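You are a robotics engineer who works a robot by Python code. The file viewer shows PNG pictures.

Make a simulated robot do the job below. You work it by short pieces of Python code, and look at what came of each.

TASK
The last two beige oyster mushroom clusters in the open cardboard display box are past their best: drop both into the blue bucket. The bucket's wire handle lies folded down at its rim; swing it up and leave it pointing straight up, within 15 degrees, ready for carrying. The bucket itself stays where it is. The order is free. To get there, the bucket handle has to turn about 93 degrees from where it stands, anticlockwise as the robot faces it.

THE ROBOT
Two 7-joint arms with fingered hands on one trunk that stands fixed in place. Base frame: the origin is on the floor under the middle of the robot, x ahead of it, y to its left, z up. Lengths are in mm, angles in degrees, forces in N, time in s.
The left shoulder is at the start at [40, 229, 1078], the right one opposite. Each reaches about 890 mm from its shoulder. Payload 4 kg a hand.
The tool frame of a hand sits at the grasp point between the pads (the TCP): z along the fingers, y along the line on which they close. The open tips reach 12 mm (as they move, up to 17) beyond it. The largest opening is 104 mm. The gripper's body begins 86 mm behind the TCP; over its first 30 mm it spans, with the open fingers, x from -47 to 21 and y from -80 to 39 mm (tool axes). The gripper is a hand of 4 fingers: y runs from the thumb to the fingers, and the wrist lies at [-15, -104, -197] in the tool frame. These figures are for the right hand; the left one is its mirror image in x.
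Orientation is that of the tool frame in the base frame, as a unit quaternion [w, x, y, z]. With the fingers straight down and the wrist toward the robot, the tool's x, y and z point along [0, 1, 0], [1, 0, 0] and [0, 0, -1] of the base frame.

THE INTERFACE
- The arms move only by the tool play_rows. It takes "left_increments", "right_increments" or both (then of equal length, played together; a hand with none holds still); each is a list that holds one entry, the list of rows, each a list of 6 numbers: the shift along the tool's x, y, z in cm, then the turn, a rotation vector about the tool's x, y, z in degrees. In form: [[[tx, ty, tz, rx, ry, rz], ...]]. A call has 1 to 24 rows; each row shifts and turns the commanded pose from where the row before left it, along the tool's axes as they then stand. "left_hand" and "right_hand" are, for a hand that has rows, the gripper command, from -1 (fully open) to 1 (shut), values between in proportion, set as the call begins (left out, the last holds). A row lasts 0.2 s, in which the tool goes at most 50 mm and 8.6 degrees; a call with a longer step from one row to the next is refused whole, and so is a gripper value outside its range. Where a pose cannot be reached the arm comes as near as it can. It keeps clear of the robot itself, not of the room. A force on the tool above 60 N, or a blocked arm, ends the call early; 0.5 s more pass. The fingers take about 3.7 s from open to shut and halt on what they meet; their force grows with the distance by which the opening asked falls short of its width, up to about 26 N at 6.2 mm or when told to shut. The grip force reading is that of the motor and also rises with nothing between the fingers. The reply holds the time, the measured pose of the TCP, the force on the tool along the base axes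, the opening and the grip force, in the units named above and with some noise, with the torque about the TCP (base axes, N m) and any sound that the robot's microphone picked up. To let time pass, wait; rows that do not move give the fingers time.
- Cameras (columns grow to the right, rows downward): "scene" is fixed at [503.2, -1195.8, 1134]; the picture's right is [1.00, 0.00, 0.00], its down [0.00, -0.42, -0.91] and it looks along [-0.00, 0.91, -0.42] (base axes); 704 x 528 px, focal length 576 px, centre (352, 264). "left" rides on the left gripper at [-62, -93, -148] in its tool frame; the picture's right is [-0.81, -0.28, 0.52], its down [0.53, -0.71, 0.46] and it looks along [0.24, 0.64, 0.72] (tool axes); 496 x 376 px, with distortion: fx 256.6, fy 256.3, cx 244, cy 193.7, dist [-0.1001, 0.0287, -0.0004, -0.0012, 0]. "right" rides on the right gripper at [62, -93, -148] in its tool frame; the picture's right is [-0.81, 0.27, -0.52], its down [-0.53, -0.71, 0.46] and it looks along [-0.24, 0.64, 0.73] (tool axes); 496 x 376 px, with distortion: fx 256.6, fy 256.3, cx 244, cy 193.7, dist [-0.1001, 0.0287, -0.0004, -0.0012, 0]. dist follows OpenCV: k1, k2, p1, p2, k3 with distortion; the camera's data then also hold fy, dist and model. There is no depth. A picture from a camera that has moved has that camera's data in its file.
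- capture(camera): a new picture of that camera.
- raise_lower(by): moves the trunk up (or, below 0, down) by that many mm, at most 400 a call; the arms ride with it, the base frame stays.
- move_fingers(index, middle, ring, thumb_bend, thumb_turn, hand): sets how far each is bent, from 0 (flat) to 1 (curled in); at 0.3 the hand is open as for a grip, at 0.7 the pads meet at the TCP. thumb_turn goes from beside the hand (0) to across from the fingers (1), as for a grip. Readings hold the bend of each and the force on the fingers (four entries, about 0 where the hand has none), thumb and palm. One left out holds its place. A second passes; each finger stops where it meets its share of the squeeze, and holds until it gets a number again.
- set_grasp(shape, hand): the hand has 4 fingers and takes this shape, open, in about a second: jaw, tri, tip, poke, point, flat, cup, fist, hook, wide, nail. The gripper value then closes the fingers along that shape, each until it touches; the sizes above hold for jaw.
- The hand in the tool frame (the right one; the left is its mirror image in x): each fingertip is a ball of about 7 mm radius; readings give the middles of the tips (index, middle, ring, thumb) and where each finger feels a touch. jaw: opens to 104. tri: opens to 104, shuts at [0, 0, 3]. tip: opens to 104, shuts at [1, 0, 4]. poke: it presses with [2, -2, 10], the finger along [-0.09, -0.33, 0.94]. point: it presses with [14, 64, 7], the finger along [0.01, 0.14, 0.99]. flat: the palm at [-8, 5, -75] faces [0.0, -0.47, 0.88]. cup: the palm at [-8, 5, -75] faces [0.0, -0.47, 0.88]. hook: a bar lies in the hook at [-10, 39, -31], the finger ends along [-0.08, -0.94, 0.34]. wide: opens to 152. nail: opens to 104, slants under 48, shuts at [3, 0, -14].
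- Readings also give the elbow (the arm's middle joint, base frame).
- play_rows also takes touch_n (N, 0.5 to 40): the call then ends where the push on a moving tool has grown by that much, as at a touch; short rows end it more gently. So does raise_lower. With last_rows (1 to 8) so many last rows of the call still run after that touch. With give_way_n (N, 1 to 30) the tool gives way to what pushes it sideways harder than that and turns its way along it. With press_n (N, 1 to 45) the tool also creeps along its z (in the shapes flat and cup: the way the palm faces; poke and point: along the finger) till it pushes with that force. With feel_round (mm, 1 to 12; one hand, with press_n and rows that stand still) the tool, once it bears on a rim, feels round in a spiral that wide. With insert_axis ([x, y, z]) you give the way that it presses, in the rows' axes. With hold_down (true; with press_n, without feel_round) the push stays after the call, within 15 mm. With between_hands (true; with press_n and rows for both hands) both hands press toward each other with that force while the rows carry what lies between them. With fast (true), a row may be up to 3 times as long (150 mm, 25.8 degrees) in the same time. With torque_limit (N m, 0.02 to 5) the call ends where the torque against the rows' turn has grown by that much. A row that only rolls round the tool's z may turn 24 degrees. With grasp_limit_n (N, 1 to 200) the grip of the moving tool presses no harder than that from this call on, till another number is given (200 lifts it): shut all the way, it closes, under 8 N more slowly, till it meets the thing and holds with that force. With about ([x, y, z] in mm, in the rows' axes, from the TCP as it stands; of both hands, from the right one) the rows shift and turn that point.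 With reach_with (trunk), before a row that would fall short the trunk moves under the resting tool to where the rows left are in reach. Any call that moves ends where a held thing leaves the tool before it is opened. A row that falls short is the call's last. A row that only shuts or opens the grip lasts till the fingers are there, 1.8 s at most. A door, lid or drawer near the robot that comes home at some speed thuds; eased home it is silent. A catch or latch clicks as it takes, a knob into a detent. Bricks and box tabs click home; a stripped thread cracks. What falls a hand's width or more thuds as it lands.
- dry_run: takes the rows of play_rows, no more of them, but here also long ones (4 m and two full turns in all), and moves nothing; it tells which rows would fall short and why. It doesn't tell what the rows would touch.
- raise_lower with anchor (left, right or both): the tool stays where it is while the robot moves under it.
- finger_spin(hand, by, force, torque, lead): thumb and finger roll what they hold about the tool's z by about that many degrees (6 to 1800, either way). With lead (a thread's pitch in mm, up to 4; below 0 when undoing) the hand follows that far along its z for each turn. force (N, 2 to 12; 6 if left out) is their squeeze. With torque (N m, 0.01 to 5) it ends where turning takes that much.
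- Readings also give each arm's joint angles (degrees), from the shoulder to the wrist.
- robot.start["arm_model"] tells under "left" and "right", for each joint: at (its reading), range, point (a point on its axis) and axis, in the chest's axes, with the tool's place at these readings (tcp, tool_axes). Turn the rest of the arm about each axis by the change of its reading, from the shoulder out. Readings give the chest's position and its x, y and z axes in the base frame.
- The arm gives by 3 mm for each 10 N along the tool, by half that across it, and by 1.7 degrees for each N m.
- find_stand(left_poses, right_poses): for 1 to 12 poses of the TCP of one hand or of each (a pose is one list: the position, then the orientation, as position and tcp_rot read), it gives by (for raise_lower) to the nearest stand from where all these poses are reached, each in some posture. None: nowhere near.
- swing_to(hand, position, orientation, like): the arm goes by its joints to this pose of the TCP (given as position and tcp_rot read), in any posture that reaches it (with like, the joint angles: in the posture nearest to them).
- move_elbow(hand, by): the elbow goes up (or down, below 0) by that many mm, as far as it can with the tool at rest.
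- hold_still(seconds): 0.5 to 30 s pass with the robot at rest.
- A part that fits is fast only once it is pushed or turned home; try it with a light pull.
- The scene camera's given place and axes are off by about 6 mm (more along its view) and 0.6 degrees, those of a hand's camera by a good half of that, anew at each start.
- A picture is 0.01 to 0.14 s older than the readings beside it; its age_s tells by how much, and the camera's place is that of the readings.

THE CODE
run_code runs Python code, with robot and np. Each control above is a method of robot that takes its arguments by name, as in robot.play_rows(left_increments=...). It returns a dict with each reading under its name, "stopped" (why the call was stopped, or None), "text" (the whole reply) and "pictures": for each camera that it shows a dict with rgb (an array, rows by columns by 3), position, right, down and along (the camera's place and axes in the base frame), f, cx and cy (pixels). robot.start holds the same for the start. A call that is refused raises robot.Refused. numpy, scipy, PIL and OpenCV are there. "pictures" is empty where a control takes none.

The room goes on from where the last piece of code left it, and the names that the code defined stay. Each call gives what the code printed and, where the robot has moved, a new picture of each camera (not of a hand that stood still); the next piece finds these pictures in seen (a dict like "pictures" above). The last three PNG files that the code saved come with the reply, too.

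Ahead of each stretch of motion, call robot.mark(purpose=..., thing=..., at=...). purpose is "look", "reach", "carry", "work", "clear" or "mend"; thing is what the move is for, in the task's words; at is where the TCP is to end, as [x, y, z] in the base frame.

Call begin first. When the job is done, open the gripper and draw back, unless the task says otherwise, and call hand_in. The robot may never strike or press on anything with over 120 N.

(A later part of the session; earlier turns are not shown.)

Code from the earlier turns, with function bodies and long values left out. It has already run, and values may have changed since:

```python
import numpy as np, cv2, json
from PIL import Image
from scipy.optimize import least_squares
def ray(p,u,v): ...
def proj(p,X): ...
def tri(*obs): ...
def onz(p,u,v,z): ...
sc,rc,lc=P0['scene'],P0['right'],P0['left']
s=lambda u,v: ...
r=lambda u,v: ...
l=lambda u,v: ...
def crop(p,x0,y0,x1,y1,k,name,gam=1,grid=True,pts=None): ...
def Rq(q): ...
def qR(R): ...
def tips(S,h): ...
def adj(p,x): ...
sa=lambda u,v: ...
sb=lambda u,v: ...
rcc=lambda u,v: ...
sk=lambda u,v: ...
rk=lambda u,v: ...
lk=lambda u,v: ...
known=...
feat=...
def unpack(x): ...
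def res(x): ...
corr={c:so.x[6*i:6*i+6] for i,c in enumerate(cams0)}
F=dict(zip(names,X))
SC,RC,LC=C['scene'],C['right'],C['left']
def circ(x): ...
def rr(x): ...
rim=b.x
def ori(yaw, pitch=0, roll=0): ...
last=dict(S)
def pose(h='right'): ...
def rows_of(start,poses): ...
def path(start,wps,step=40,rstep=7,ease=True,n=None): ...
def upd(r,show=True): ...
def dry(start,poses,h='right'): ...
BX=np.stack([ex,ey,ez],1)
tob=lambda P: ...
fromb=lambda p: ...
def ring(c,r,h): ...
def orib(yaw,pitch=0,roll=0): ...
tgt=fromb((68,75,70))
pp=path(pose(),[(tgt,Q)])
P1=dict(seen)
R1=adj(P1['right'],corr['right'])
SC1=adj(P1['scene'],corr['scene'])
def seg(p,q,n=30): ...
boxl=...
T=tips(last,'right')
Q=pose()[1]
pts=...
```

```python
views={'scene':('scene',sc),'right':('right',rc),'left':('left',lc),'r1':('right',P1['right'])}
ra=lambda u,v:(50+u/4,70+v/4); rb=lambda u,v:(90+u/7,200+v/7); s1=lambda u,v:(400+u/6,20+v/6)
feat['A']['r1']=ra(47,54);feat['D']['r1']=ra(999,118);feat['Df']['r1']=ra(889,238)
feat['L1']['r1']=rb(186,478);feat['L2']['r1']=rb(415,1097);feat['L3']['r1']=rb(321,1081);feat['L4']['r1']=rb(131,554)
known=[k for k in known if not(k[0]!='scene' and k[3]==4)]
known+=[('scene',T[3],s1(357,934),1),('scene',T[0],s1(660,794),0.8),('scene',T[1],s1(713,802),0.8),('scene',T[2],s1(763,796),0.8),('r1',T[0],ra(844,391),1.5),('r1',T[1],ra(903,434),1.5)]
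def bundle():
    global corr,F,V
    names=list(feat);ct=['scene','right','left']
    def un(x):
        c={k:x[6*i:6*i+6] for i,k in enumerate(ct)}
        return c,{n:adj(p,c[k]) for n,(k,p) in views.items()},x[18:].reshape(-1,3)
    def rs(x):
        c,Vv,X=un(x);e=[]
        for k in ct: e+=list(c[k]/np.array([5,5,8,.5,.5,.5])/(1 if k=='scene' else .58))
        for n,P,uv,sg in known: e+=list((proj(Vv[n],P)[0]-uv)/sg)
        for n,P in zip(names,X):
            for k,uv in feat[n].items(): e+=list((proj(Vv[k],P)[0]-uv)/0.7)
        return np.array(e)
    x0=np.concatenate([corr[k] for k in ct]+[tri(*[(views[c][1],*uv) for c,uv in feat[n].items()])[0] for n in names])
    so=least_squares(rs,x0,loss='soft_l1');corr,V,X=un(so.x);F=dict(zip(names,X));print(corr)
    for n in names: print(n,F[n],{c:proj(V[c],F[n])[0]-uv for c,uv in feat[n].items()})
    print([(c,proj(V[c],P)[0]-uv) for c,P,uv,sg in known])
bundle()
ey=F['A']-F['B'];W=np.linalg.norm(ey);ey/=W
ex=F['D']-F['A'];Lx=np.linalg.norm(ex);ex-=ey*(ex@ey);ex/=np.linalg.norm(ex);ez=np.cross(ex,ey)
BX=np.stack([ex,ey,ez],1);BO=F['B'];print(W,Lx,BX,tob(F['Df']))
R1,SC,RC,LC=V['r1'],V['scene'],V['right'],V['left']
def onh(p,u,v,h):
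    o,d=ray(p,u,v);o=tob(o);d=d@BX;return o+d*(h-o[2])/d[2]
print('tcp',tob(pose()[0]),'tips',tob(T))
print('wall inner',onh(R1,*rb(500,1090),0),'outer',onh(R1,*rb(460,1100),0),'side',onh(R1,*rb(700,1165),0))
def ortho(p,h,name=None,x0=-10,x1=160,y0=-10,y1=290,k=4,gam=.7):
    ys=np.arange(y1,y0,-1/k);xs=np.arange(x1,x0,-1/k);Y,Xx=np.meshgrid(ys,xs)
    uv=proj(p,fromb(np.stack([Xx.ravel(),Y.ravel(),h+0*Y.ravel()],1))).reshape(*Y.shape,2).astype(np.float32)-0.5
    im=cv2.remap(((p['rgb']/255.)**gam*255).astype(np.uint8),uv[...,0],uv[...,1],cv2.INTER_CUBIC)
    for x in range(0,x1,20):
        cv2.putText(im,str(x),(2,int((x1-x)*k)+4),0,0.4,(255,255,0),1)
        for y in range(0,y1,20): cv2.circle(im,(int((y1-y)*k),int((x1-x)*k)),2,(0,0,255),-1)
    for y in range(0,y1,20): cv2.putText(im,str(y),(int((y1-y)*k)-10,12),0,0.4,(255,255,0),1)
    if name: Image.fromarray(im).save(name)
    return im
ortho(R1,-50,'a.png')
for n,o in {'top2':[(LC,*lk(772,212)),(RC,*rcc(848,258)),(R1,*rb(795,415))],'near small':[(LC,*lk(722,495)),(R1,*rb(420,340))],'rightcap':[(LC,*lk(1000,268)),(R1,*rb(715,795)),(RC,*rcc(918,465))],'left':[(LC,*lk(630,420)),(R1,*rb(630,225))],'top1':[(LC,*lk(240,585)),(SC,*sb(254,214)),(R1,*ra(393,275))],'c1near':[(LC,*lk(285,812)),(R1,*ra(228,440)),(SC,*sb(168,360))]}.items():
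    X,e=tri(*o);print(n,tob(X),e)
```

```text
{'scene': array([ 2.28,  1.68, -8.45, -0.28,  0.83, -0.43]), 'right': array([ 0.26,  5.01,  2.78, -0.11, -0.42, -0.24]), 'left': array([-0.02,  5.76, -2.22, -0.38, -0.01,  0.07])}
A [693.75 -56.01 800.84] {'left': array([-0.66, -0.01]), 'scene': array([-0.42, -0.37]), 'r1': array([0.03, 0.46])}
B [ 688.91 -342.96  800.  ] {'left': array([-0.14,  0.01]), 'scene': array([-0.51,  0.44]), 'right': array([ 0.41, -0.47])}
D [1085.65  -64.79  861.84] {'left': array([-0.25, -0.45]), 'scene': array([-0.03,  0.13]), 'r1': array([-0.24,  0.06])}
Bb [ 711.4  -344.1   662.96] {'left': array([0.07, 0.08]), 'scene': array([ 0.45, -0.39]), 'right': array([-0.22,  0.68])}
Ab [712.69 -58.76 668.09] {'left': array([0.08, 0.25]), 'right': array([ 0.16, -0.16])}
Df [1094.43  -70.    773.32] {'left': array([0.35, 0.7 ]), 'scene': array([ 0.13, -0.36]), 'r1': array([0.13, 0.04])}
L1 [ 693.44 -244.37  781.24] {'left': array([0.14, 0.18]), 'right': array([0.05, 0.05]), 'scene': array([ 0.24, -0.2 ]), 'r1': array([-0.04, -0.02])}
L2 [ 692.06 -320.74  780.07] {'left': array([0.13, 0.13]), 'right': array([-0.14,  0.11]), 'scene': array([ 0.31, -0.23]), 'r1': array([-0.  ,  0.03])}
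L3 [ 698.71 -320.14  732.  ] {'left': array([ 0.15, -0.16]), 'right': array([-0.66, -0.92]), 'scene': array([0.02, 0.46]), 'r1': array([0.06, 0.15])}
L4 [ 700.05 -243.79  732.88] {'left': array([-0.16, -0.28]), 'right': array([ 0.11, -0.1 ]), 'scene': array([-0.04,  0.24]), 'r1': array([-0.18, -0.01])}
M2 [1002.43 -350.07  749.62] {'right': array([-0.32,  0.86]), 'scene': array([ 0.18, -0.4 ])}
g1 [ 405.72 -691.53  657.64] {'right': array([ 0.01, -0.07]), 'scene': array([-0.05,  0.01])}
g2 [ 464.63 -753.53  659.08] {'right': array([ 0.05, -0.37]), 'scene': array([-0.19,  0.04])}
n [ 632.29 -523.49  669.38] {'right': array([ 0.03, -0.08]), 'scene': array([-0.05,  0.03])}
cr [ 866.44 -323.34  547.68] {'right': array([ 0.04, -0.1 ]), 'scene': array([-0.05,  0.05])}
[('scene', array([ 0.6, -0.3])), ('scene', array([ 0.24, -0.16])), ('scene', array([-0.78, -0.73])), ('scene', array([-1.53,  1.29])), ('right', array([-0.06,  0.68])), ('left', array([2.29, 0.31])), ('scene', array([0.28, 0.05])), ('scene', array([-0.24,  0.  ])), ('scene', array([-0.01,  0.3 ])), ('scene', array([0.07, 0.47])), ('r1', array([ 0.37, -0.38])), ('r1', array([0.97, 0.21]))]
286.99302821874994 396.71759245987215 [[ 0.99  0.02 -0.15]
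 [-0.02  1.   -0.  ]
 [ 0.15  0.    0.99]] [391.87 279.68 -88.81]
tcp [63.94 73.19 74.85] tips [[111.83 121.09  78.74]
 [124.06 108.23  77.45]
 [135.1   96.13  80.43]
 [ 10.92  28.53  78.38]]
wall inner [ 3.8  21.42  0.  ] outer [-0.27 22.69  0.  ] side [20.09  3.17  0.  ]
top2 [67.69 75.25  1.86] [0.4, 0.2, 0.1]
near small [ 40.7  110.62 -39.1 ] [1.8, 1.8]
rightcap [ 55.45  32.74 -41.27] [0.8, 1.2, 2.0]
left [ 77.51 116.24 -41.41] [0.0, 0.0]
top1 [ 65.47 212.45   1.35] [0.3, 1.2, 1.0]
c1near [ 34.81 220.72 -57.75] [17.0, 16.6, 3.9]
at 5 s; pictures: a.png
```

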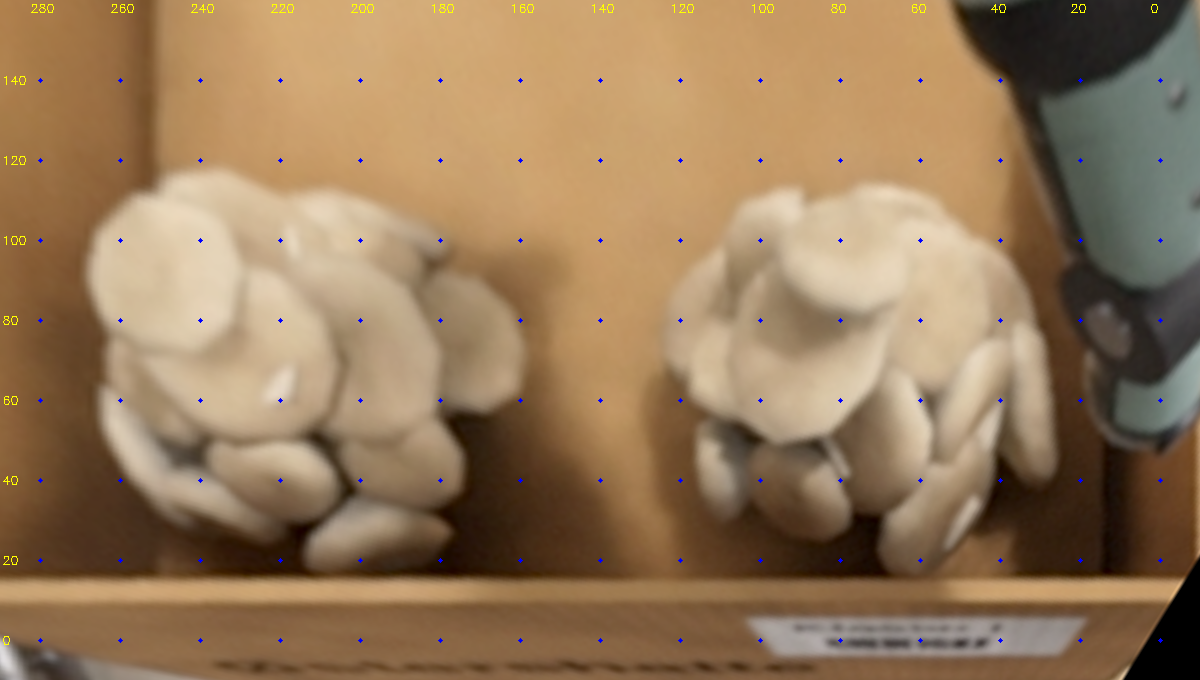

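```python
def go(wps,step=40,rstep=7,ease=True,n=None,show=True,start=None,**kw):
    st=start or pose();pp=path(st,wps,step,rstep,ease,n);rows=rows_of(st,pp)
    for i in range(0,len(rows),24):
        r=robot.play_rows(right_increments=[rows[i:i+24]],**kw);upd(r,False)
        if r['stopped']: break
    if show: upd(r)
    print('stopped:',r['stopped'],'err',pose()[0]-np.array(wps[-1][0]),'rows',len(rows))
    return r
def mark(p,t,at): robot.mark(purpose=p,thing=t,at=[float(v) for v in at])
Q2=orib(47);c2=(65,78.5)
mark('reach','oyster mushroom cluster (right one)',fromb((*c2,-63)))
r_=go([(fromb((*c2,25)),Q2),(fromb((*c2,-25)),Q2)],step=20,rstep=4,right_hand=-0.48)
print(tob(tips(last,'right')))
if not r_['stopped'] and np.linalg.norm(last['right_contact_force'])<3:
    go([(fromb((*c2,-63)),Q2)],step=5,ease=False,touch_n=3)
print(tob(pose()[0]),tob(tips(last,'right')))
```

```text
clock: 6.6
right_position: [758.0, -266.8, 785.8]
right_tcp_rot: [0.067, 0.37, 0.926, 0.03]
right_contact_force: [0.0, 1.1, -0.1]
right_wrist_torque: [0.0, 0.02, 0.0]
right_gripper_width: 113.4
right_grip_force: 0.0
right_shape: wide
right_bend: [0.29, 0.28, 0.27, 0.38, 0.97]
right_finger forces: [0.0, 0.0, 0.0, 0.1, 0.1, 0.0]
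right_fingertips: [[5.9, 63.2, 0.9], [-11.6, 63.6, -0.2], [-27.7, 64.2, -2.9], [0.1, -62.8, -1.4]]
right_joint angles: [63.2, 23.8, -33.3, 44.2, 67.3, -63.5, -49.4]
right_elbow: [338.9, -351.8, 957.0]
right joints allow a turn about the tool's z of: [120.0, -10.0]
trunk travel left (down, up): [-283.0, 224.0]
chest position: [13.9, 1.1, 1076.7]
chest axes: [[0.9999, 0.0, -0.0138], [0.0, 1.0, 0.0], [0.0138, 0.0, 0.9999]]
stopped: None err [-0.3  -1.22  0.28] rows 7
[[103.21 127.79 -25.59]
 [116.37 116.23 -24.66]
 [128.64 105.76 -22.11]
 [ 22.2   31.11 -23.21]]
clock: 8.6
right_position: [762.7, -264.1, 747.5]
right_tcp_rot: [0.071, 0.374, 0.924, 0.03]
right_contact_force: [0.6, 0.1, 0.9]
right_wrist_torque: [0.03, 0.04, -0.02]
right_gripper_width: 113.4
right_grip_force: 0.0
right_shape: wide
right_bend: [0.29, 0.28, 0.27, 0.38, 0.97]
right_finger forces: [0.1, 0.0, 0.0, 0.0, 0.0, 0.0]
right_fingertips: [[5.9, 63.2, 0.9], [-11.6, 63.6, -0.2], [-27.7, 64.2, -2.9], [0.1, -62.8, -1.4]]
right_joint angles: [62.5, 21.0, -32.5, 37.3, 67.7, -59.1, -54.8]
right_elbow: [340.8, -337.9, 948.6]
right joints allow a turn about the tool's z of: [110.0, 0.0]
trunk travel left (down, up): [-283.0, 224.0]
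chest position: [13.9, 1.1, 1076.7]
chest axes: [[0.9999, -0.0001, -0.0139], [0.0001, 1.0, 0.0], [0.0139, 0.0, 0.9999]]
stopped: None err [-1.44  1.47 -0.47] rows 8
[ 63.48  79.94 -63.25] [[102.36 130.12 -64.05]
 [115.41 118.45 -62.97]
 [127.57 107.88 -60.3 ]
 [ 20.49  34.16 -61.93]]
at 9 s; pictures: scene, right
```

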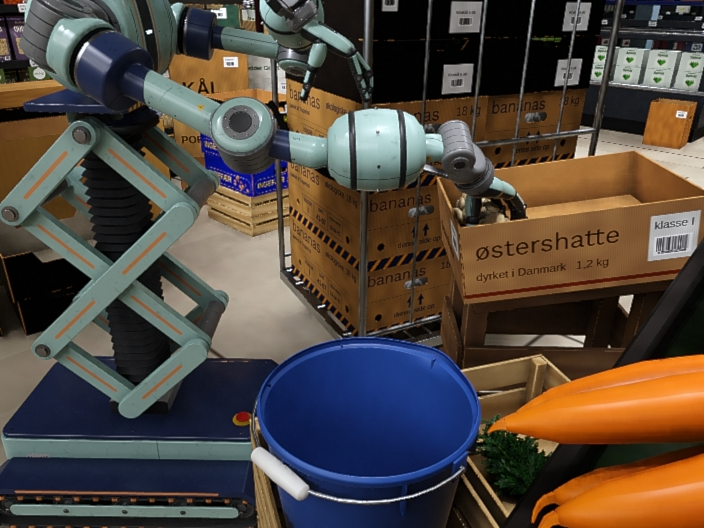

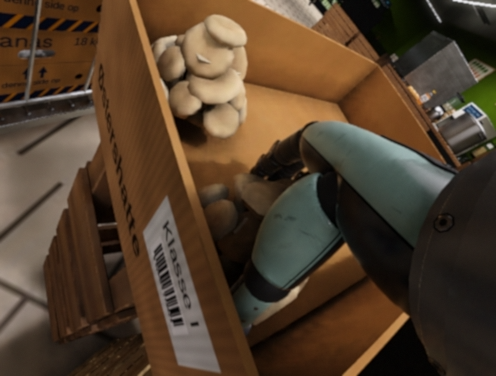

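```python
P2=dict(seen)
Z=[0.]*6
r_=upd(robot.play_rows(right_increments=[[Z]],right_hand=1,grasp_limit_n=10))
print(tob(tips(last,'right')))
```

```text
clock: 10.1
right_position: [762.4, -264.5, 747.9]
right_tcp_rot: [0.071, 0.374, 0.924, 0.03]
right_contact_force: [0.1, -0.1, 0.3]
right_mean force: [0.13, -0.1, 0.17]
right_wrist_torque: [0.02, -0.03, 0.03]
right_gripper_width: 95.9
right_grip_force: 10.1
right_shape: wide
right_bend: [0.34, 0.33, 0.36, 0.33, 0.97]
right_finger forces: [4.2, 3.3, 1.5, 0.0, 9.7, 0.1]
right_fingertips: [[5.8, 52.6, 3.2], [-11.3, 55.5, 4.4], [-27.7, 51.7, 0.6], [0.1, -55.8, 3.2]]
right_touch: [[4.8, 48.1, 4.1], [-10.9, 49.7, 5.8], [-26.4, 46.2, 2.6], [-0.5, -47.6, -5.8]]
right_joint angles: [62.4, 21.1, -32.5, 37.5, 67.7, -59.1, -54.7]
right_elbow: [342.0, -336.9, 945.7]
right joints allow a turn about the tool's z of: [110.0, 0.0]
trunk travel left (down, up): [-283.0, 224.0]
chest position: [13.7, 1.1, 1076.7]
chest axes: [[0.9999, -0.0001, -0.0137], [0.0001, 1.0, 0.0], [0.0137, 0.0, 0.9999]]
[[ 94.96 121.91 -65.92]
 [109.43 112.35 -67.14]
 [118.8   98.36 -63.37]
 [ 25.05  38.87 -66.08]]
at 10 s; pictures: scene, right
```

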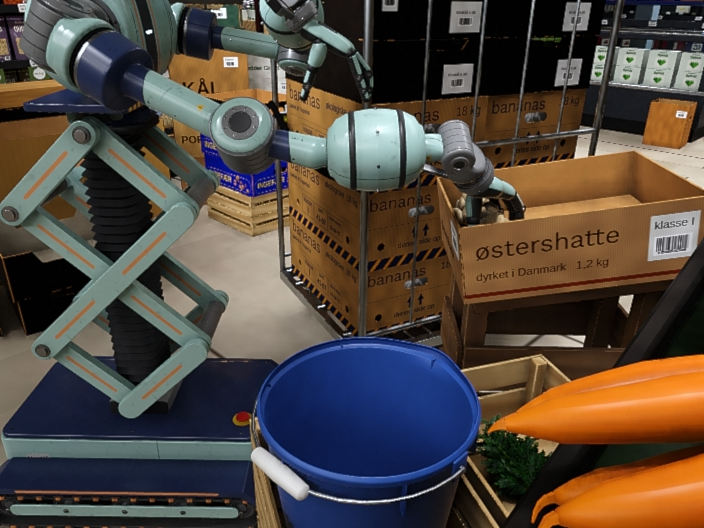

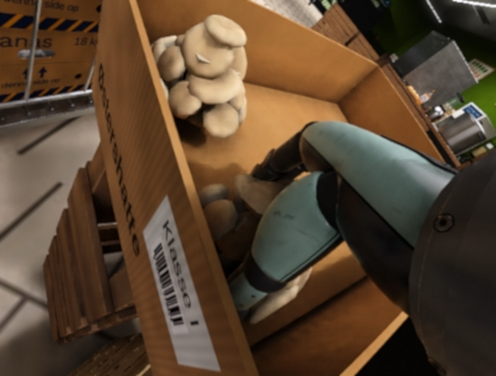

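```python
up2=fromb((68,79,65))
mark('carry','oyster mushroom cluster (right one)',up2)
go([(up2,orib(42))],step=22)
```

```text
clock: 12.9
right_position: [748.7, -263.1, 876.1]
right_tcp_rot: [0.072, 0.414, 0.907, 0.029]
right_contact_force: [-0.3, 0.3, -1.2]
right_wrist_torque: [-0.02, 0.03, 0.04]
right_gripper_width: 96.2
right_grip_force: 10.0
right_shape: wide
right_bend: [0.34, 0.33, 0.36, 0.32, 0.98]
right_finger forces: [4.4, 3.1, 1.6, 0.0, 10.0, 0.0]
right_fingertips: [[6.0, 52.9, 4.9], [-11.3, 55.5, 4.4], [-27.7, 51.7, 0.6], [0.0, -57.0, 2.7]]
right_touch: [[5.1, 47.8, 5.0], [-11.2, 50.5, 6.2], [-27.0, 46.5, 2.0], [0.0, -47.5, -7.1]]
right_joint angles: [66.4, 28.8, -35.5, 58.9, 64.0, -69.7, -31.6]
right_elbow: [332.4, -378.9, 975.8]
right joints allow a turn about the tool's z of: [130.0, -20.0]
trunk travel left (down, up): [-283.0, 224.0]
chest position: [15.0, -1.0, 1076.5]
chest axes: [[0.9999, -0.0001, -0.014], [0.0001, 1.0, 0.0001], [0.014, -0.0001, 0.9999]]
stopped: None err [1.28 2.06 1.19] rows 8
at 13 s; pictures: scene, right
```

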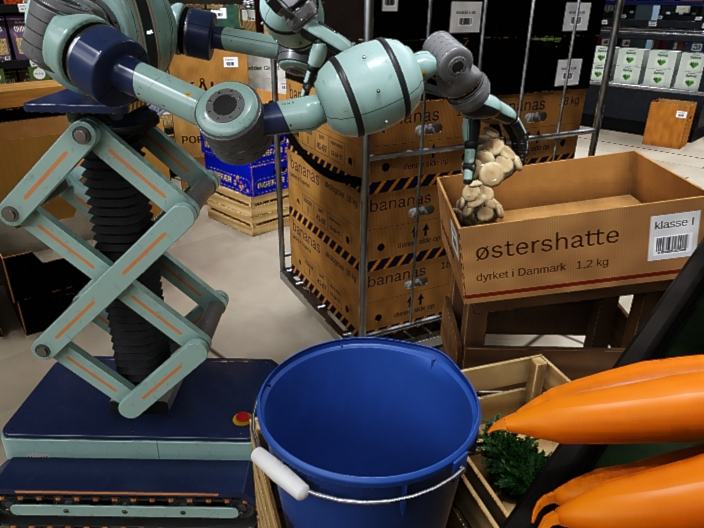

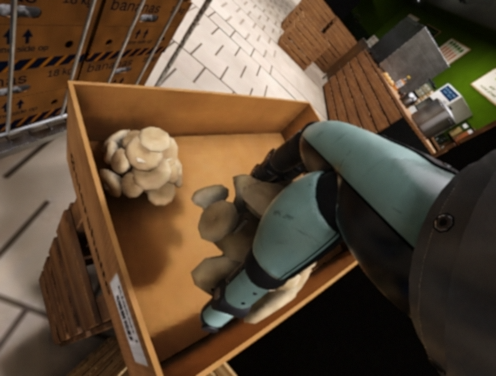

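```python
P3=dict(seen)
b=least_squares(rr,rim,diff_step=1e-3);rim=b.x;print('rim',rim)
drop=np.array([rim[0]+12,rim[1],620.])
wps=[((640,-450,872),ori(25,4)),((rim[0]+18,rim[1]+12,780),ori(3)),(drop,ori(0))]
d=robot.dry_run(right_increments=[rows_of(pose(),path(pose(),wps,36))])['text'];print(d)
if 'every row is in reach' in d:
    mark('carry','oyster mushroom cluster (right one) into the blue bucket',drop)
    go(wps,step=36)
```

```text
rim [ 535.96 -619.25  679.28  136.62]
every row is in reach
right fingertips at the last pose, as now bent (base frame): [[601.0, -613.0, 613.0], [603.0, -630.0, 614.0], [599.0, -647.0, 618.0], [491.0, -619.0, 615.0]]
clock: 17.0
right_position: [547.6, -618.4, 618.1]
right_tcp_rot: [0.002, 0.707, 0.707, 0.002]
right_contact_force: [0.0, 0.4, -0.8]
right_wrist_torque: [0.01, -0.01, 0.01]
right_gripper_width: 95.5
right_grip_force: 10.3
right_shape: wide
right_bend: [0.35, 0.33, 0.36, 0.32, 0.98]
right_finger forces: [4.6, 3.1, 1.3, 0.0, 9.4, 0.0]
right_fingertips: [[5.7, 53.7, 3.7], [-11.3, 55.5, 4.4], [-27.7, 51.7, 0.6], [0.2, -56.5, 3.3]]
right_touch: [[3.8, 47.9, 3.8], [-10.6, 50.6, 5.8], [-26.7, 45.7, 1.8], [0.1, -47.9, -7.1]]
right_joint angles: [23.8, 53.4, -16.3, 53.1, 74.5, -44.6, -29.8]
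right_elbow: [153.1, -501.4, 892.2]
right joints allow a turn about the tool's z of: [110.0, -20.0]
trunk travel left (down, up): [-283.0, 224.0]
chest position: [14.7, -1.0, 1076.5]
chest axes: [[0.9999, 0.0, -0.0136], [0.0, 1.0, 0.0002], [0.0136, -0.0002, 0.9999]]
stopped: None err [-0.36  0.85 -1.9 ] rows 18
at 17 s; pictures: scene, right
```

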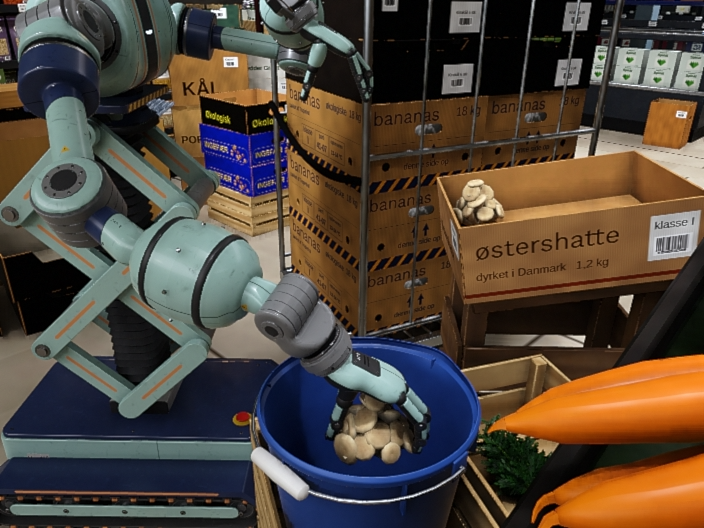

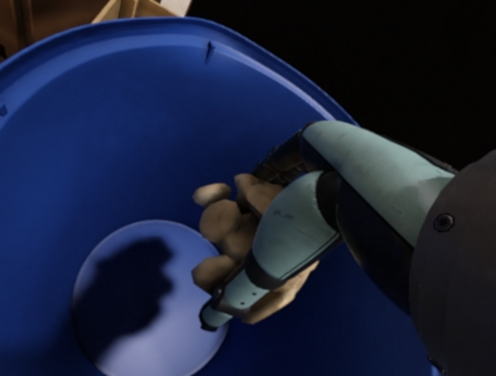

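```python
P4=dict(seen)
mark('clear','oyster mushroom cluster (right one)',drop)
upd(robot.play_rows(right_increments=[[Z]],right_hand=-0.58))
R2=adj(P2['right'],corr['right']);R3=adj(P3['right'],corr['right']);S4=adj(P4['scene'],corr['scene'])
pts=[(ring((65,211),48,-55),(255,0,0)),(fromb([(65,211,-55),(65,211,-88),(65,211,0)]),(0,255,0))]
crop(R2,130,0,290,170,6,'a.png',0.6,pts=pts)
crop(S4,425,160,530,245,10,'b.png',0.8,pts=pts)
ortho(R3,-55,'c.png',y0=120,k=6)
```

```text
clock: 18.4
right_position: [548.3, -618.4, 616.8]
right_tcp_rot: [0.002, 0.707, 0.707, 0.002]
right_contact_force: [0.7, -0.7, -0.2]
right_mean force: [-0.22, 0.07, -0.34]
right_wrist_torque: [-0.04, -0.01, 0.0]
right_gripper_width: 116.4
right_grip_force: 0.1
right_shape: wide
right_bend: [0.24, 0.26, 0.25, 0.03, 0.98]
right_finger forces: [0.1, 0.1, 0.1, 0.0, 0.1, 0.0]
right_fingertips: [[5.3, 65.7, 0.0], [-11.0, 67.0, -0.7], [-27.6, 66.8, -4.9], [0.2, -66.6, -2.7]]
right_joint angles: [24.0, 53.3, -16.3, 52.7, 74.6, -44.7, -30.1]
right_elbow: [151.7, -503.4, 895.8]
right joints allow a turn about the tool's z of: [110.0, -20.0]
trunk travel left (down, up): [-283.0, 224.0]
chest position: [14.6, -0.9, 1076.4]
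chest axes: [[0.9999, 0.0, -0.0136], [0.0, 1.0, 0.0001], [0.0136, -0.0001, 0.9999]]
heard: thud
at 18 s; pictures: scene, right, a.png, b.png, c.png
```

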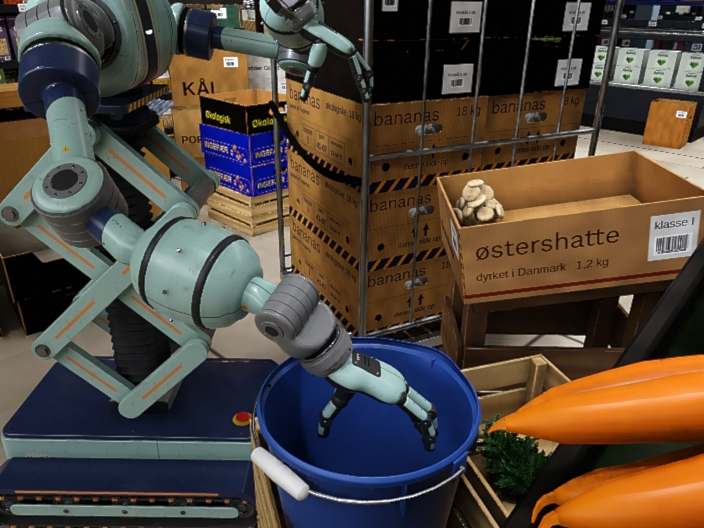

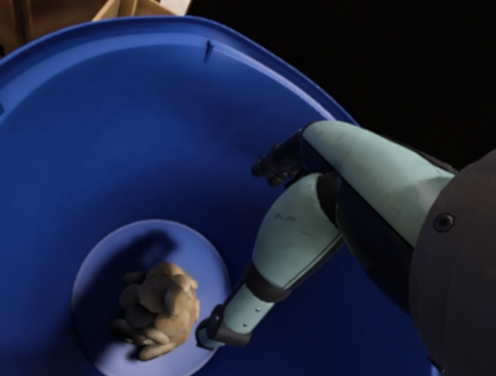

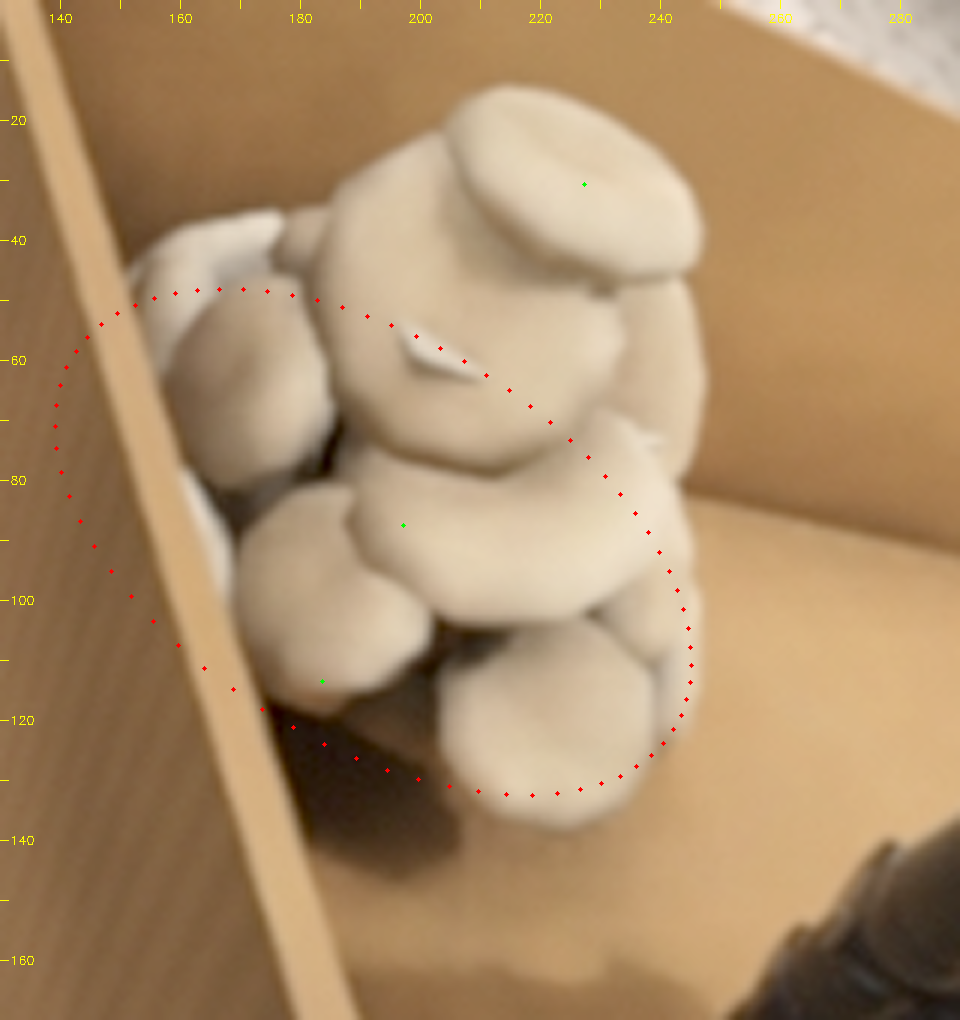

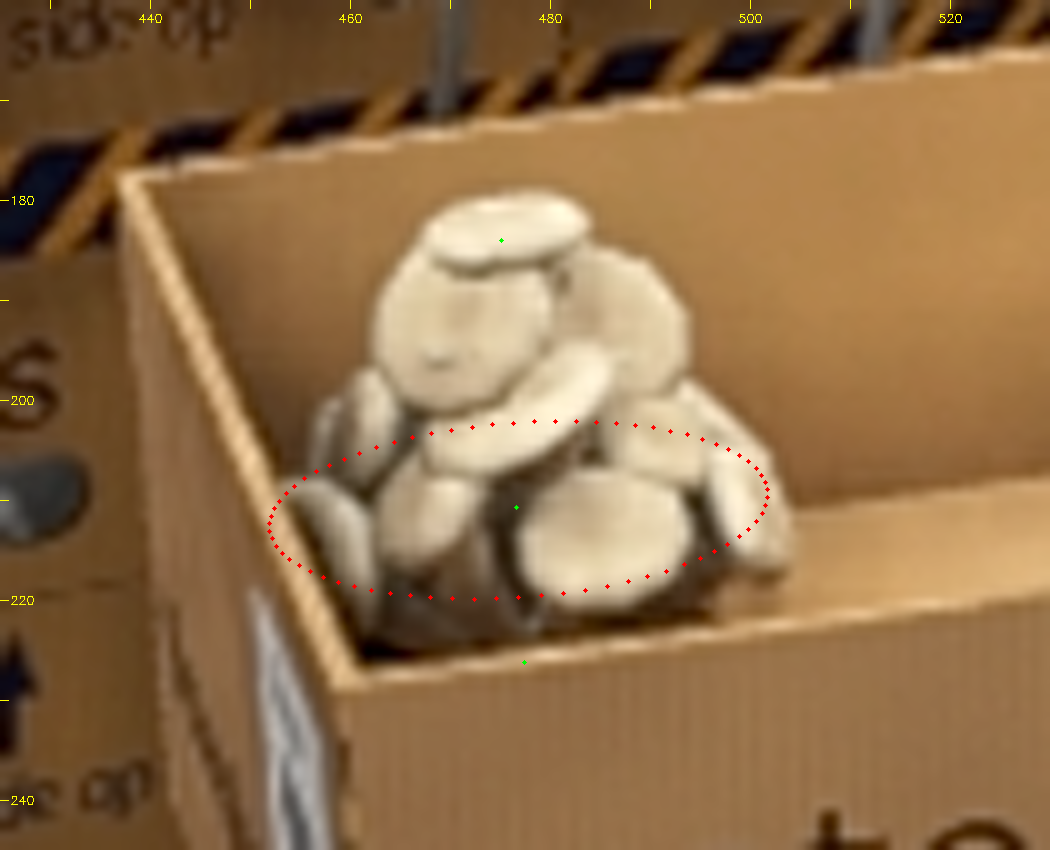

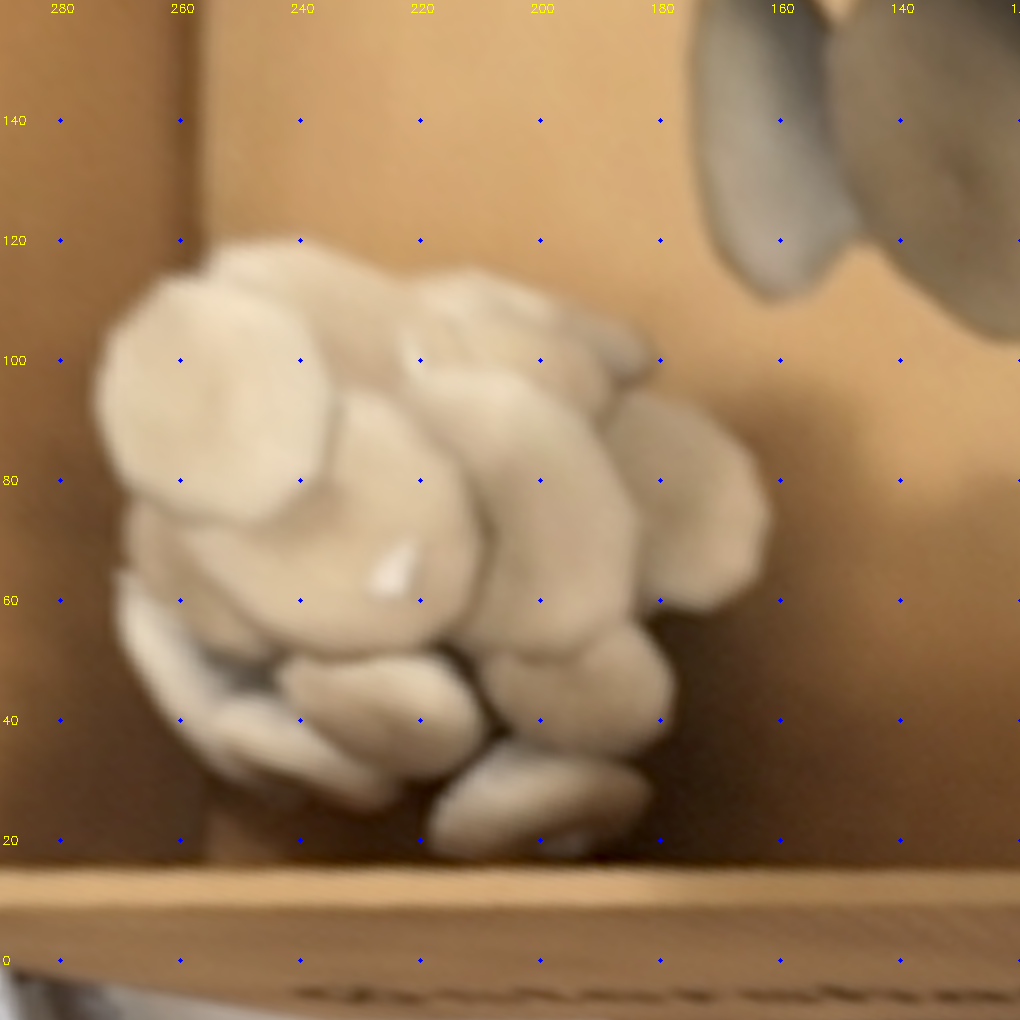

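```python
P5=dict(seen)
Q1=orib(45);c1=(65,212)
wps=[((rim[0]+18,rim[1]+12,770),ori(3)),((635,-430,868),ori(22,4)),(fromb((*c1,50)),Q1)]
pp=path(pose(),wps,42)
d=robot.dry_run(right_increments=[rows_of(pose(),pp+[(fromb((*c1,-65)),Q1)])])['text'];print(d)
if 'every row is in reach' in d:
    mark('reach','oyster mushroom cluster (left one)',wps[-1][0])
    go(wps,step=42,right_hand=-0.48)
```

```text
every row is in reach
right fingertips at the last pose, as now bent (base frame): [[811.0, -84.0, 755.0], [823.0, -95.0, 758.0], [834.0, -107.0, 764.0], [720.0, -180.0, 744.0]]
clock: 22.6
right_position: [750.2, -133.5, 861.6]
right_tcp_rot: [0.071, 0.392, 0.917, 0.03]
right_contact_force: [-0.1, 0.1, 0.0]
right_wrist_torque: [-0.01, -0.04, 0.03]
right_gripper_width: 109.7
right_grip_force: 0.1
right_shape: wide
right_bend: [0.32, 0.28, 0.27, 0.38, 0.97]
right_finger forces: [0.0, 0.0, 0.0, 0.1, 0.0, 0.1]
right_fingertips: [[4.4, 55.7, 4.3], [-11.5, 62.8, 1.8], [-28.3, 64.5, -1.8], [-0.4, -64.1, -0.9]]
right_joint angles: [66.1, 17.8, -39.1, 60.1, 56.1, -67.5, -23.0]
right_elbow: [352.9, -316.3, 965.2]
right joints allow a turn about the tool's z of: [70.0, -20.0]
trunk travel left (down, up): [-283.0, 224.0]
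chest position: [15.0, 0.9, 1076.9]
chest axes: [[0.9999, 0.0, -0.0138], [0.0, 1.0, -0.0001], [0.0138, 0.0001, 0.9999]]
stopped: None err [ 1.19 -1.38  1.58] rows 19
at 23 s; pictures: scene, right
```

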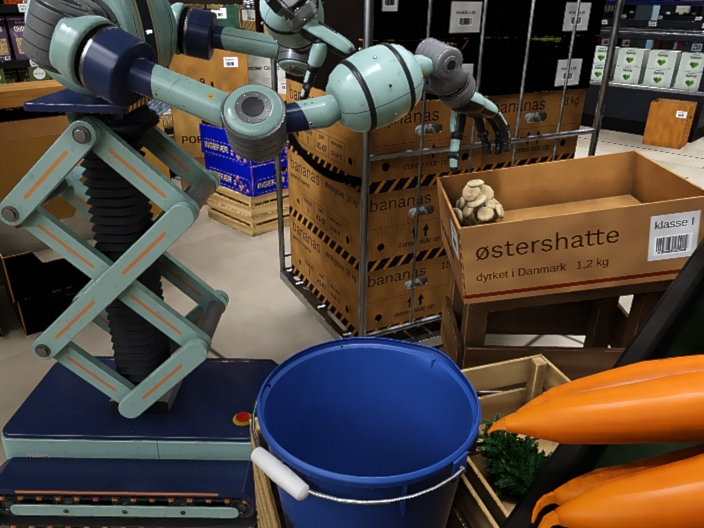

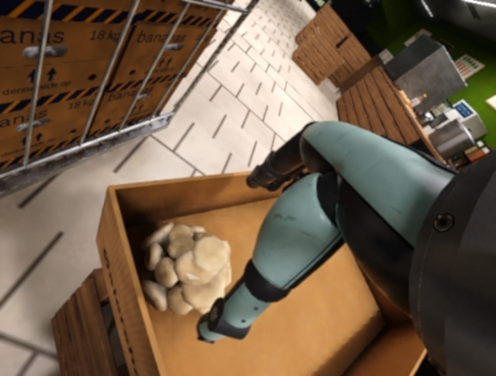

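```python
P6=dict(seen);R6=adj(P6['right'],corr['right'])
Tb=tob(tips(last,'right'));print(Tb)
ims=[]
for h in (-55,0):
    im=ortho(R6,h,y0=130,y1=300,k=4).copy()
    for t in Tb: cv2.circle(im,(int((300-t[1])*4),int((160-t[0])*4)),28,(255,0,255),1)
    ims.append(im)
Image.fromarray(np.hstack(ims)).save('a.png')
```

```text
[[102.95 252.94  47.04]
 [119.18 246.64  49.54]
 [132.2  235.89  53.15]
 [ 21.16 165.28  52.33]]
at 23 s; pictures: a.png
```

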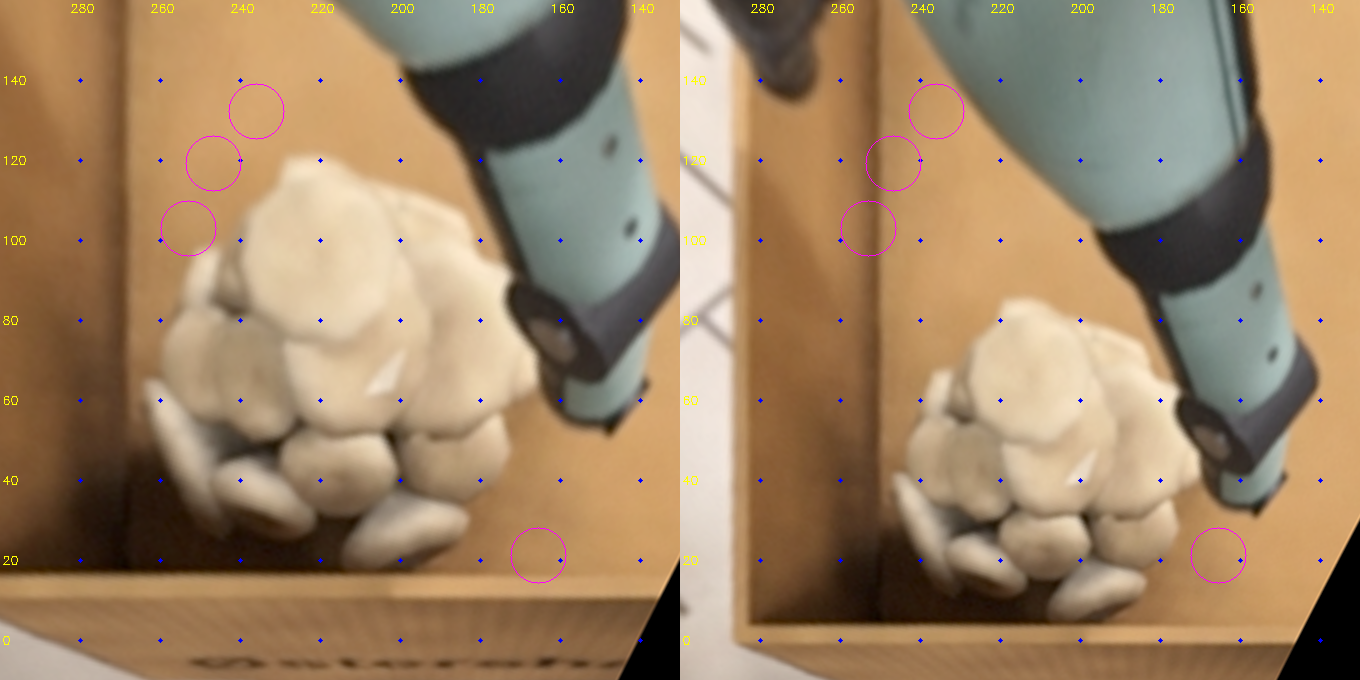

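```python
c1=(66.5,213.5);Q1=orib(44)
mark('reach','oyster mushroom cluster (left one)',fromb((*c1,-64)))
r_=go([(fromb((*c1,15)),Q1),(fromb((*c1,-30)),Q1)],step=20,rstep=4,right_hand=-0.53,show=False)
print(tob(tips(last,'right')),last['right_contact_force'],last['right_finger forces'])
if not r_['stopped'] and np.linalg.norm(last['right_contact_force'])<3:
    r_=go([(fromb((*c1,-64)),Q1)],step=5,ease=False,touch_n=3,show=False)
    print(tob(pose()[0]),tob(tips(last,'right')),last['right_contact_force'],last['right_finger forces'])
    if not r_['stopped']:
        upd(robot.play_rows(right_increments=[[Z]],right_hand=1,grasp_limit_n=10))
```

```text
stopped: None err [-0.72 -0.38  0.1 ] rows 6
[[105.52 260.2  -31.71]
 [120.23 250.24 -30.33]
 [133.09 239.45 -27.65]
 [ 19.12 167.75 -27.57]] [0.6, 0.6, 0.3] [0.1, 0.0, 0.0, 0.0, 0.0, 0.0]
stopped: None err [ 1.25  0.81 -0.21] rows 7
[ 67.69 214.33 -64.4 ] [[107.2  261.6  -66.18]
 [121.95 251.69 -64.81]
 [134.85 240.95 -62.14]
 [ 21.2  168.76 -62.3 ]] [0.0, -0.1, -0.8] [0.1, 0.0, 0.0, 0.0, 0.0, 0.0]
clock: 29.1
right_position: [768.0, -130.9, 749.1]
right_tcp_rot: [0.069, 0.395, 0.916, 0.028]
right_contact_force: [-1.7, -1.1, 2.4]
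right_mean force: [-0.18, -0.25, 0.63]
right_wrist_torque: [-0.08, 0.1, -0.02]
right_gripper_width: 91.9
right_grip_force: 9.8
right_shape: wide
right_bend: [0.34, 0.4, 0.41, 0.32, 0.97]
right_finger forces: [2.9, 4.5, 0.1, 0.1, 10.3, 0.0]
right_fingertips: [[5.9, 51.7, 4.9], [-11.2, 46.4, 3.8], [-27.8, 44.6, 0.2], [0.8, -56.2, 2.2]]
right_touch: [[5.6, 45.1, -1.4], [-9.8, 41.1, 3.0], -, [2.4, -45.2, -15.2]]
right_joint angles: [61.8, 11.8, -38.8, 43.4, 56.4, -54.3, -34.6]
right_elbow: [351.4, -279.8, 939.4]
right joints allow a turn about the tool's z of: [70.0, 0.0]
trunk travel left (down, up): [-283.0, 224.0]
chest position: [14.6, 0.8, 1076.9]
chest axes: [[0.9999, 0.0, -0.0134], [0.0, 1.0, 0.0], [0.0134, 0.0, 0.9999]]
at 29 s; pictures: scene, right
```

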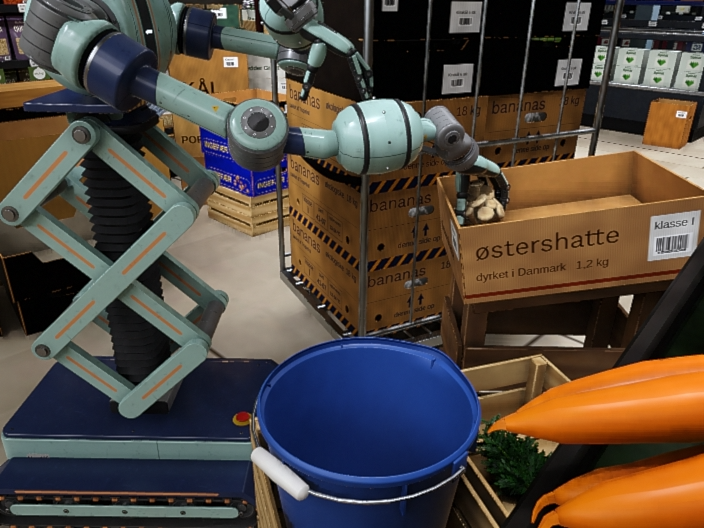

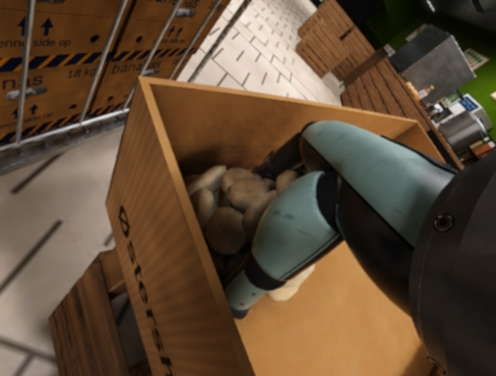

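```python
up1=fromb((70,185,65))
mark('carry','oyster mushroom cluster (left one)',up1)
go([(fromb((70,210,0)),orib(43)),(up1,orib(40))],step=22)
```

```text
clock: 31.2
right_position: [751.3, -157.8, 874.1]
right_tcp_rot: [0.07, 0.43, 0.899, 0.036]
right_contact_force: [0.4, 0.4, -1.4]
right_wrist_torque: [0.05, 0.0, -0.02]
right_gripper_width: 88.5
right_grip_force: 10.0
right_shape: wide
right_bend: [0.37, 0.42, 0.44, 0.33, 0.98]
right_finger forces: [3.9, 7.0, 0.1, 0.0, 10.6, 0.0]
right_fingertips: [[5.4, 48.8, 3.8], [-10.5, 44.4, 4.3], [-28.6, 41.1, 1.2], [-0.1, -57.4, 1.7]]
right_touch: [[6.9, 44.8, -2.9], [-10.1, 40.6, 3.0], -, [1.2, -45.1, -15.0]]
right_joint angles: [66.3, 20.9, -39.4, 62.8, 55.3, -67.5, -17.8]
right_elbow: [350.2, -334.0, 967.2]
right joints allow a turn about the tool's z of: [80.0, -30.0]
trunk travel left (down, up): [-283.0, 224.0]
chest position: [15.2, 0.8, 1076.6]
chest axes: [[0.9999, 0.0, -0.014], [0.0, 1.0, 0.0001], [0.014, -0.0001, 0.9999]]
stopped: None err [ 0.11  1.41 -1.43] rows 8
at 31 s; pictures: scene, right
```

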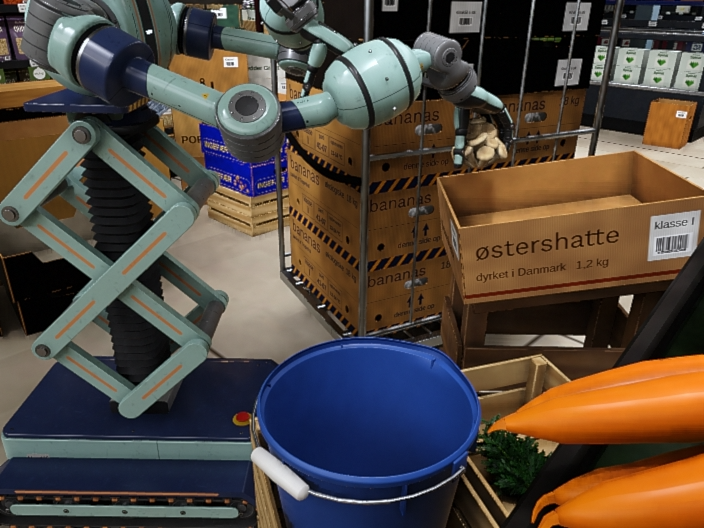

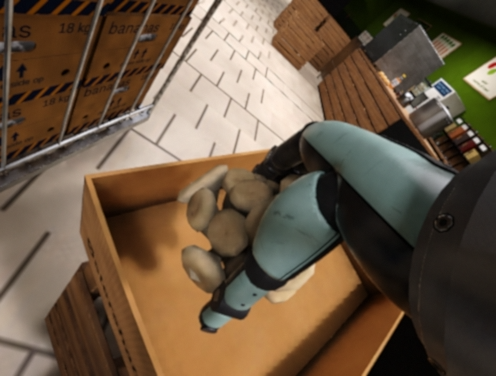

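```python
drop=np.array([rim[0]+12,rim[1]-4,620.])
wps=[((650,-430,872),ori(18,4)),((rim[0]+18,rim[1]+10,780),ori(-10)),(drop,ori(-15))]
d=robot.dry_run(right_increments=[rows_of(pose(),path(pose(),wps,36))])['text'];print(d)
if 'every row is in reach' in d:
    mark('carry','oyster mushroom cluster (left one) into the blue bucket',drop)
    r_=go(wps,step=36)
    if not r_['stopped'] and np.linalg.norm(pose()[0]-drop)<10:
        mark('clear','oyster mushroom cluster (left one)',drop)
        upd(robot.play_rows(right_increments=[[Z]],right_hand=-0.58))
```

```text
every row is in reach
right fingertips at the last pose, as now bent (base frame): [[595.0, -631.0, 614.0], [585.0, -646.0, 614.0], [578.0, -661.0, 618.0], [491.0, -608.0, 616.0]]
clock: 36.0
right_position: [544.6, -624.5, 618.7]
right_tcp_rot: [0.0, 0.795, 0.606, 0.002]
right_contact_force: [-0.5, -0.3, -0.9]
right_wrist_torque: [0.0, 0.0, 0.01]
right_gripper_width: 90.0
right_grip_force: 9.9
right_shape: wide
right_bend: [0.37, 0.42, 0.44, 0.33, 0.98]
right_finger forces: [5.3, 6.4, 0.2, 0.0, 10.9, 0.0]
right_fingertips: [[5.4, 49.0, 4.6], [-11.1, 43.3, 5.2], [-28.6, 41.1, 1.2], [-0.1, -57.4, 1.7]]
right_touch: [[6.8, 45.1, -1.5], [-9.4, 39.2, 2.7], -, [0.9, -46.0, -15.6]]
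right_joint angles: [21.0, 55.6, -19.6, 59.9, 59.6, -40.8, 0.7]
right_elbow: [139.7, -506.4, 897.8]
right joints allow a turn about the tool's z of: [100.0, -30.0]
trunk travel left (down, up): [-283.0, 224.0]
chest position: [14.9, 0.7, 1076.7]
chest axes: [[0.9999, 0.0, -0.0136], [0.0, 1.0, 0.0002], [0.0136, -0.0002, 0.9999]]
stopped: None err [-3.36 -1.25 -1.3 ] rows 21
clock: 37.7
right_position: [544.7, -624.0, 618.6]
right_tcp_rot: [0.0, 0.795, 0.606, 0.002]
right_contact_force: [0.0, -0.1, 0.9]
right_mean force: [-0.06, 0.13, -0.36]
right_wrist_torque: [-0.01, 0.02, 0.0]
right_gripper_width: 117.4
right_grip_force: 0.0
right_shape: wide
right_bend: [0.25, 0.26, 0.24, 0.03, 0.97]
right_finger forces: [0.0, 0.0, 0.1, 0.0, 0.0, 0.0]
right_fingertips: [[6.0, 65.4, 0.5], [-11.4, 67.2, -0.4], [-27.7, 68.2, -4.1], [2.3, -67.7, -2.3]]
right_joint angles: [20.9, 55.6, -19.6, 60.0, 59.5, -40.8, 0.8]
right_elbow: [139.7, -506.4, 897.8]
right joints allow a turn about the tool's z of: [100.0, -30.0]
trunk travel left (down, up): [-283.0, 224.0]
chest position: [14.8, 0.8, 1076.7]
chest axes: [[0.9999, 0.0, -0.0135], [0.0, 1.0, 0.0], [0.0135, 0.0, 0.9999]]
at 38 s; pictures: scene, right
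```

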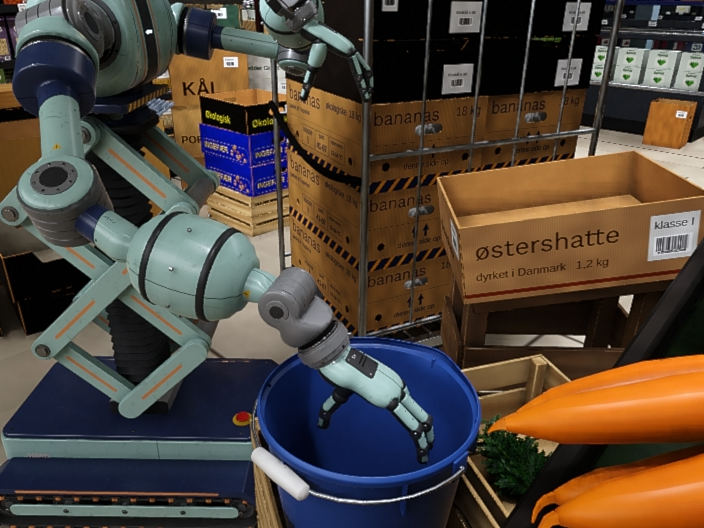

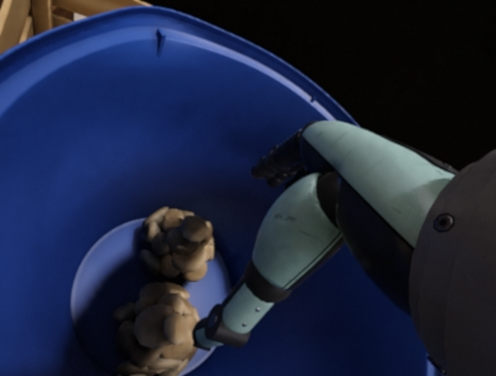

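```python
P7=dict(seen);S7=dict(last)
crop(P5['right'],0,0,380,150,4,'a.png',0.6)
crop(P7['right'],0,0,380,150,4,'b.png',0.6)
crop(adj(P7['scene'],corr['scene']),230,320,510,528,5,'c.png',0.7,pts=[(tips(last,'right'),(255,0,0)),(circ(rim)[::10],(255,255,0)),(np.array([F['g1'],F['g2']]),(255,0,0))])
```

```text
at 38 s; pictures: a.png, b.png, c.png
```

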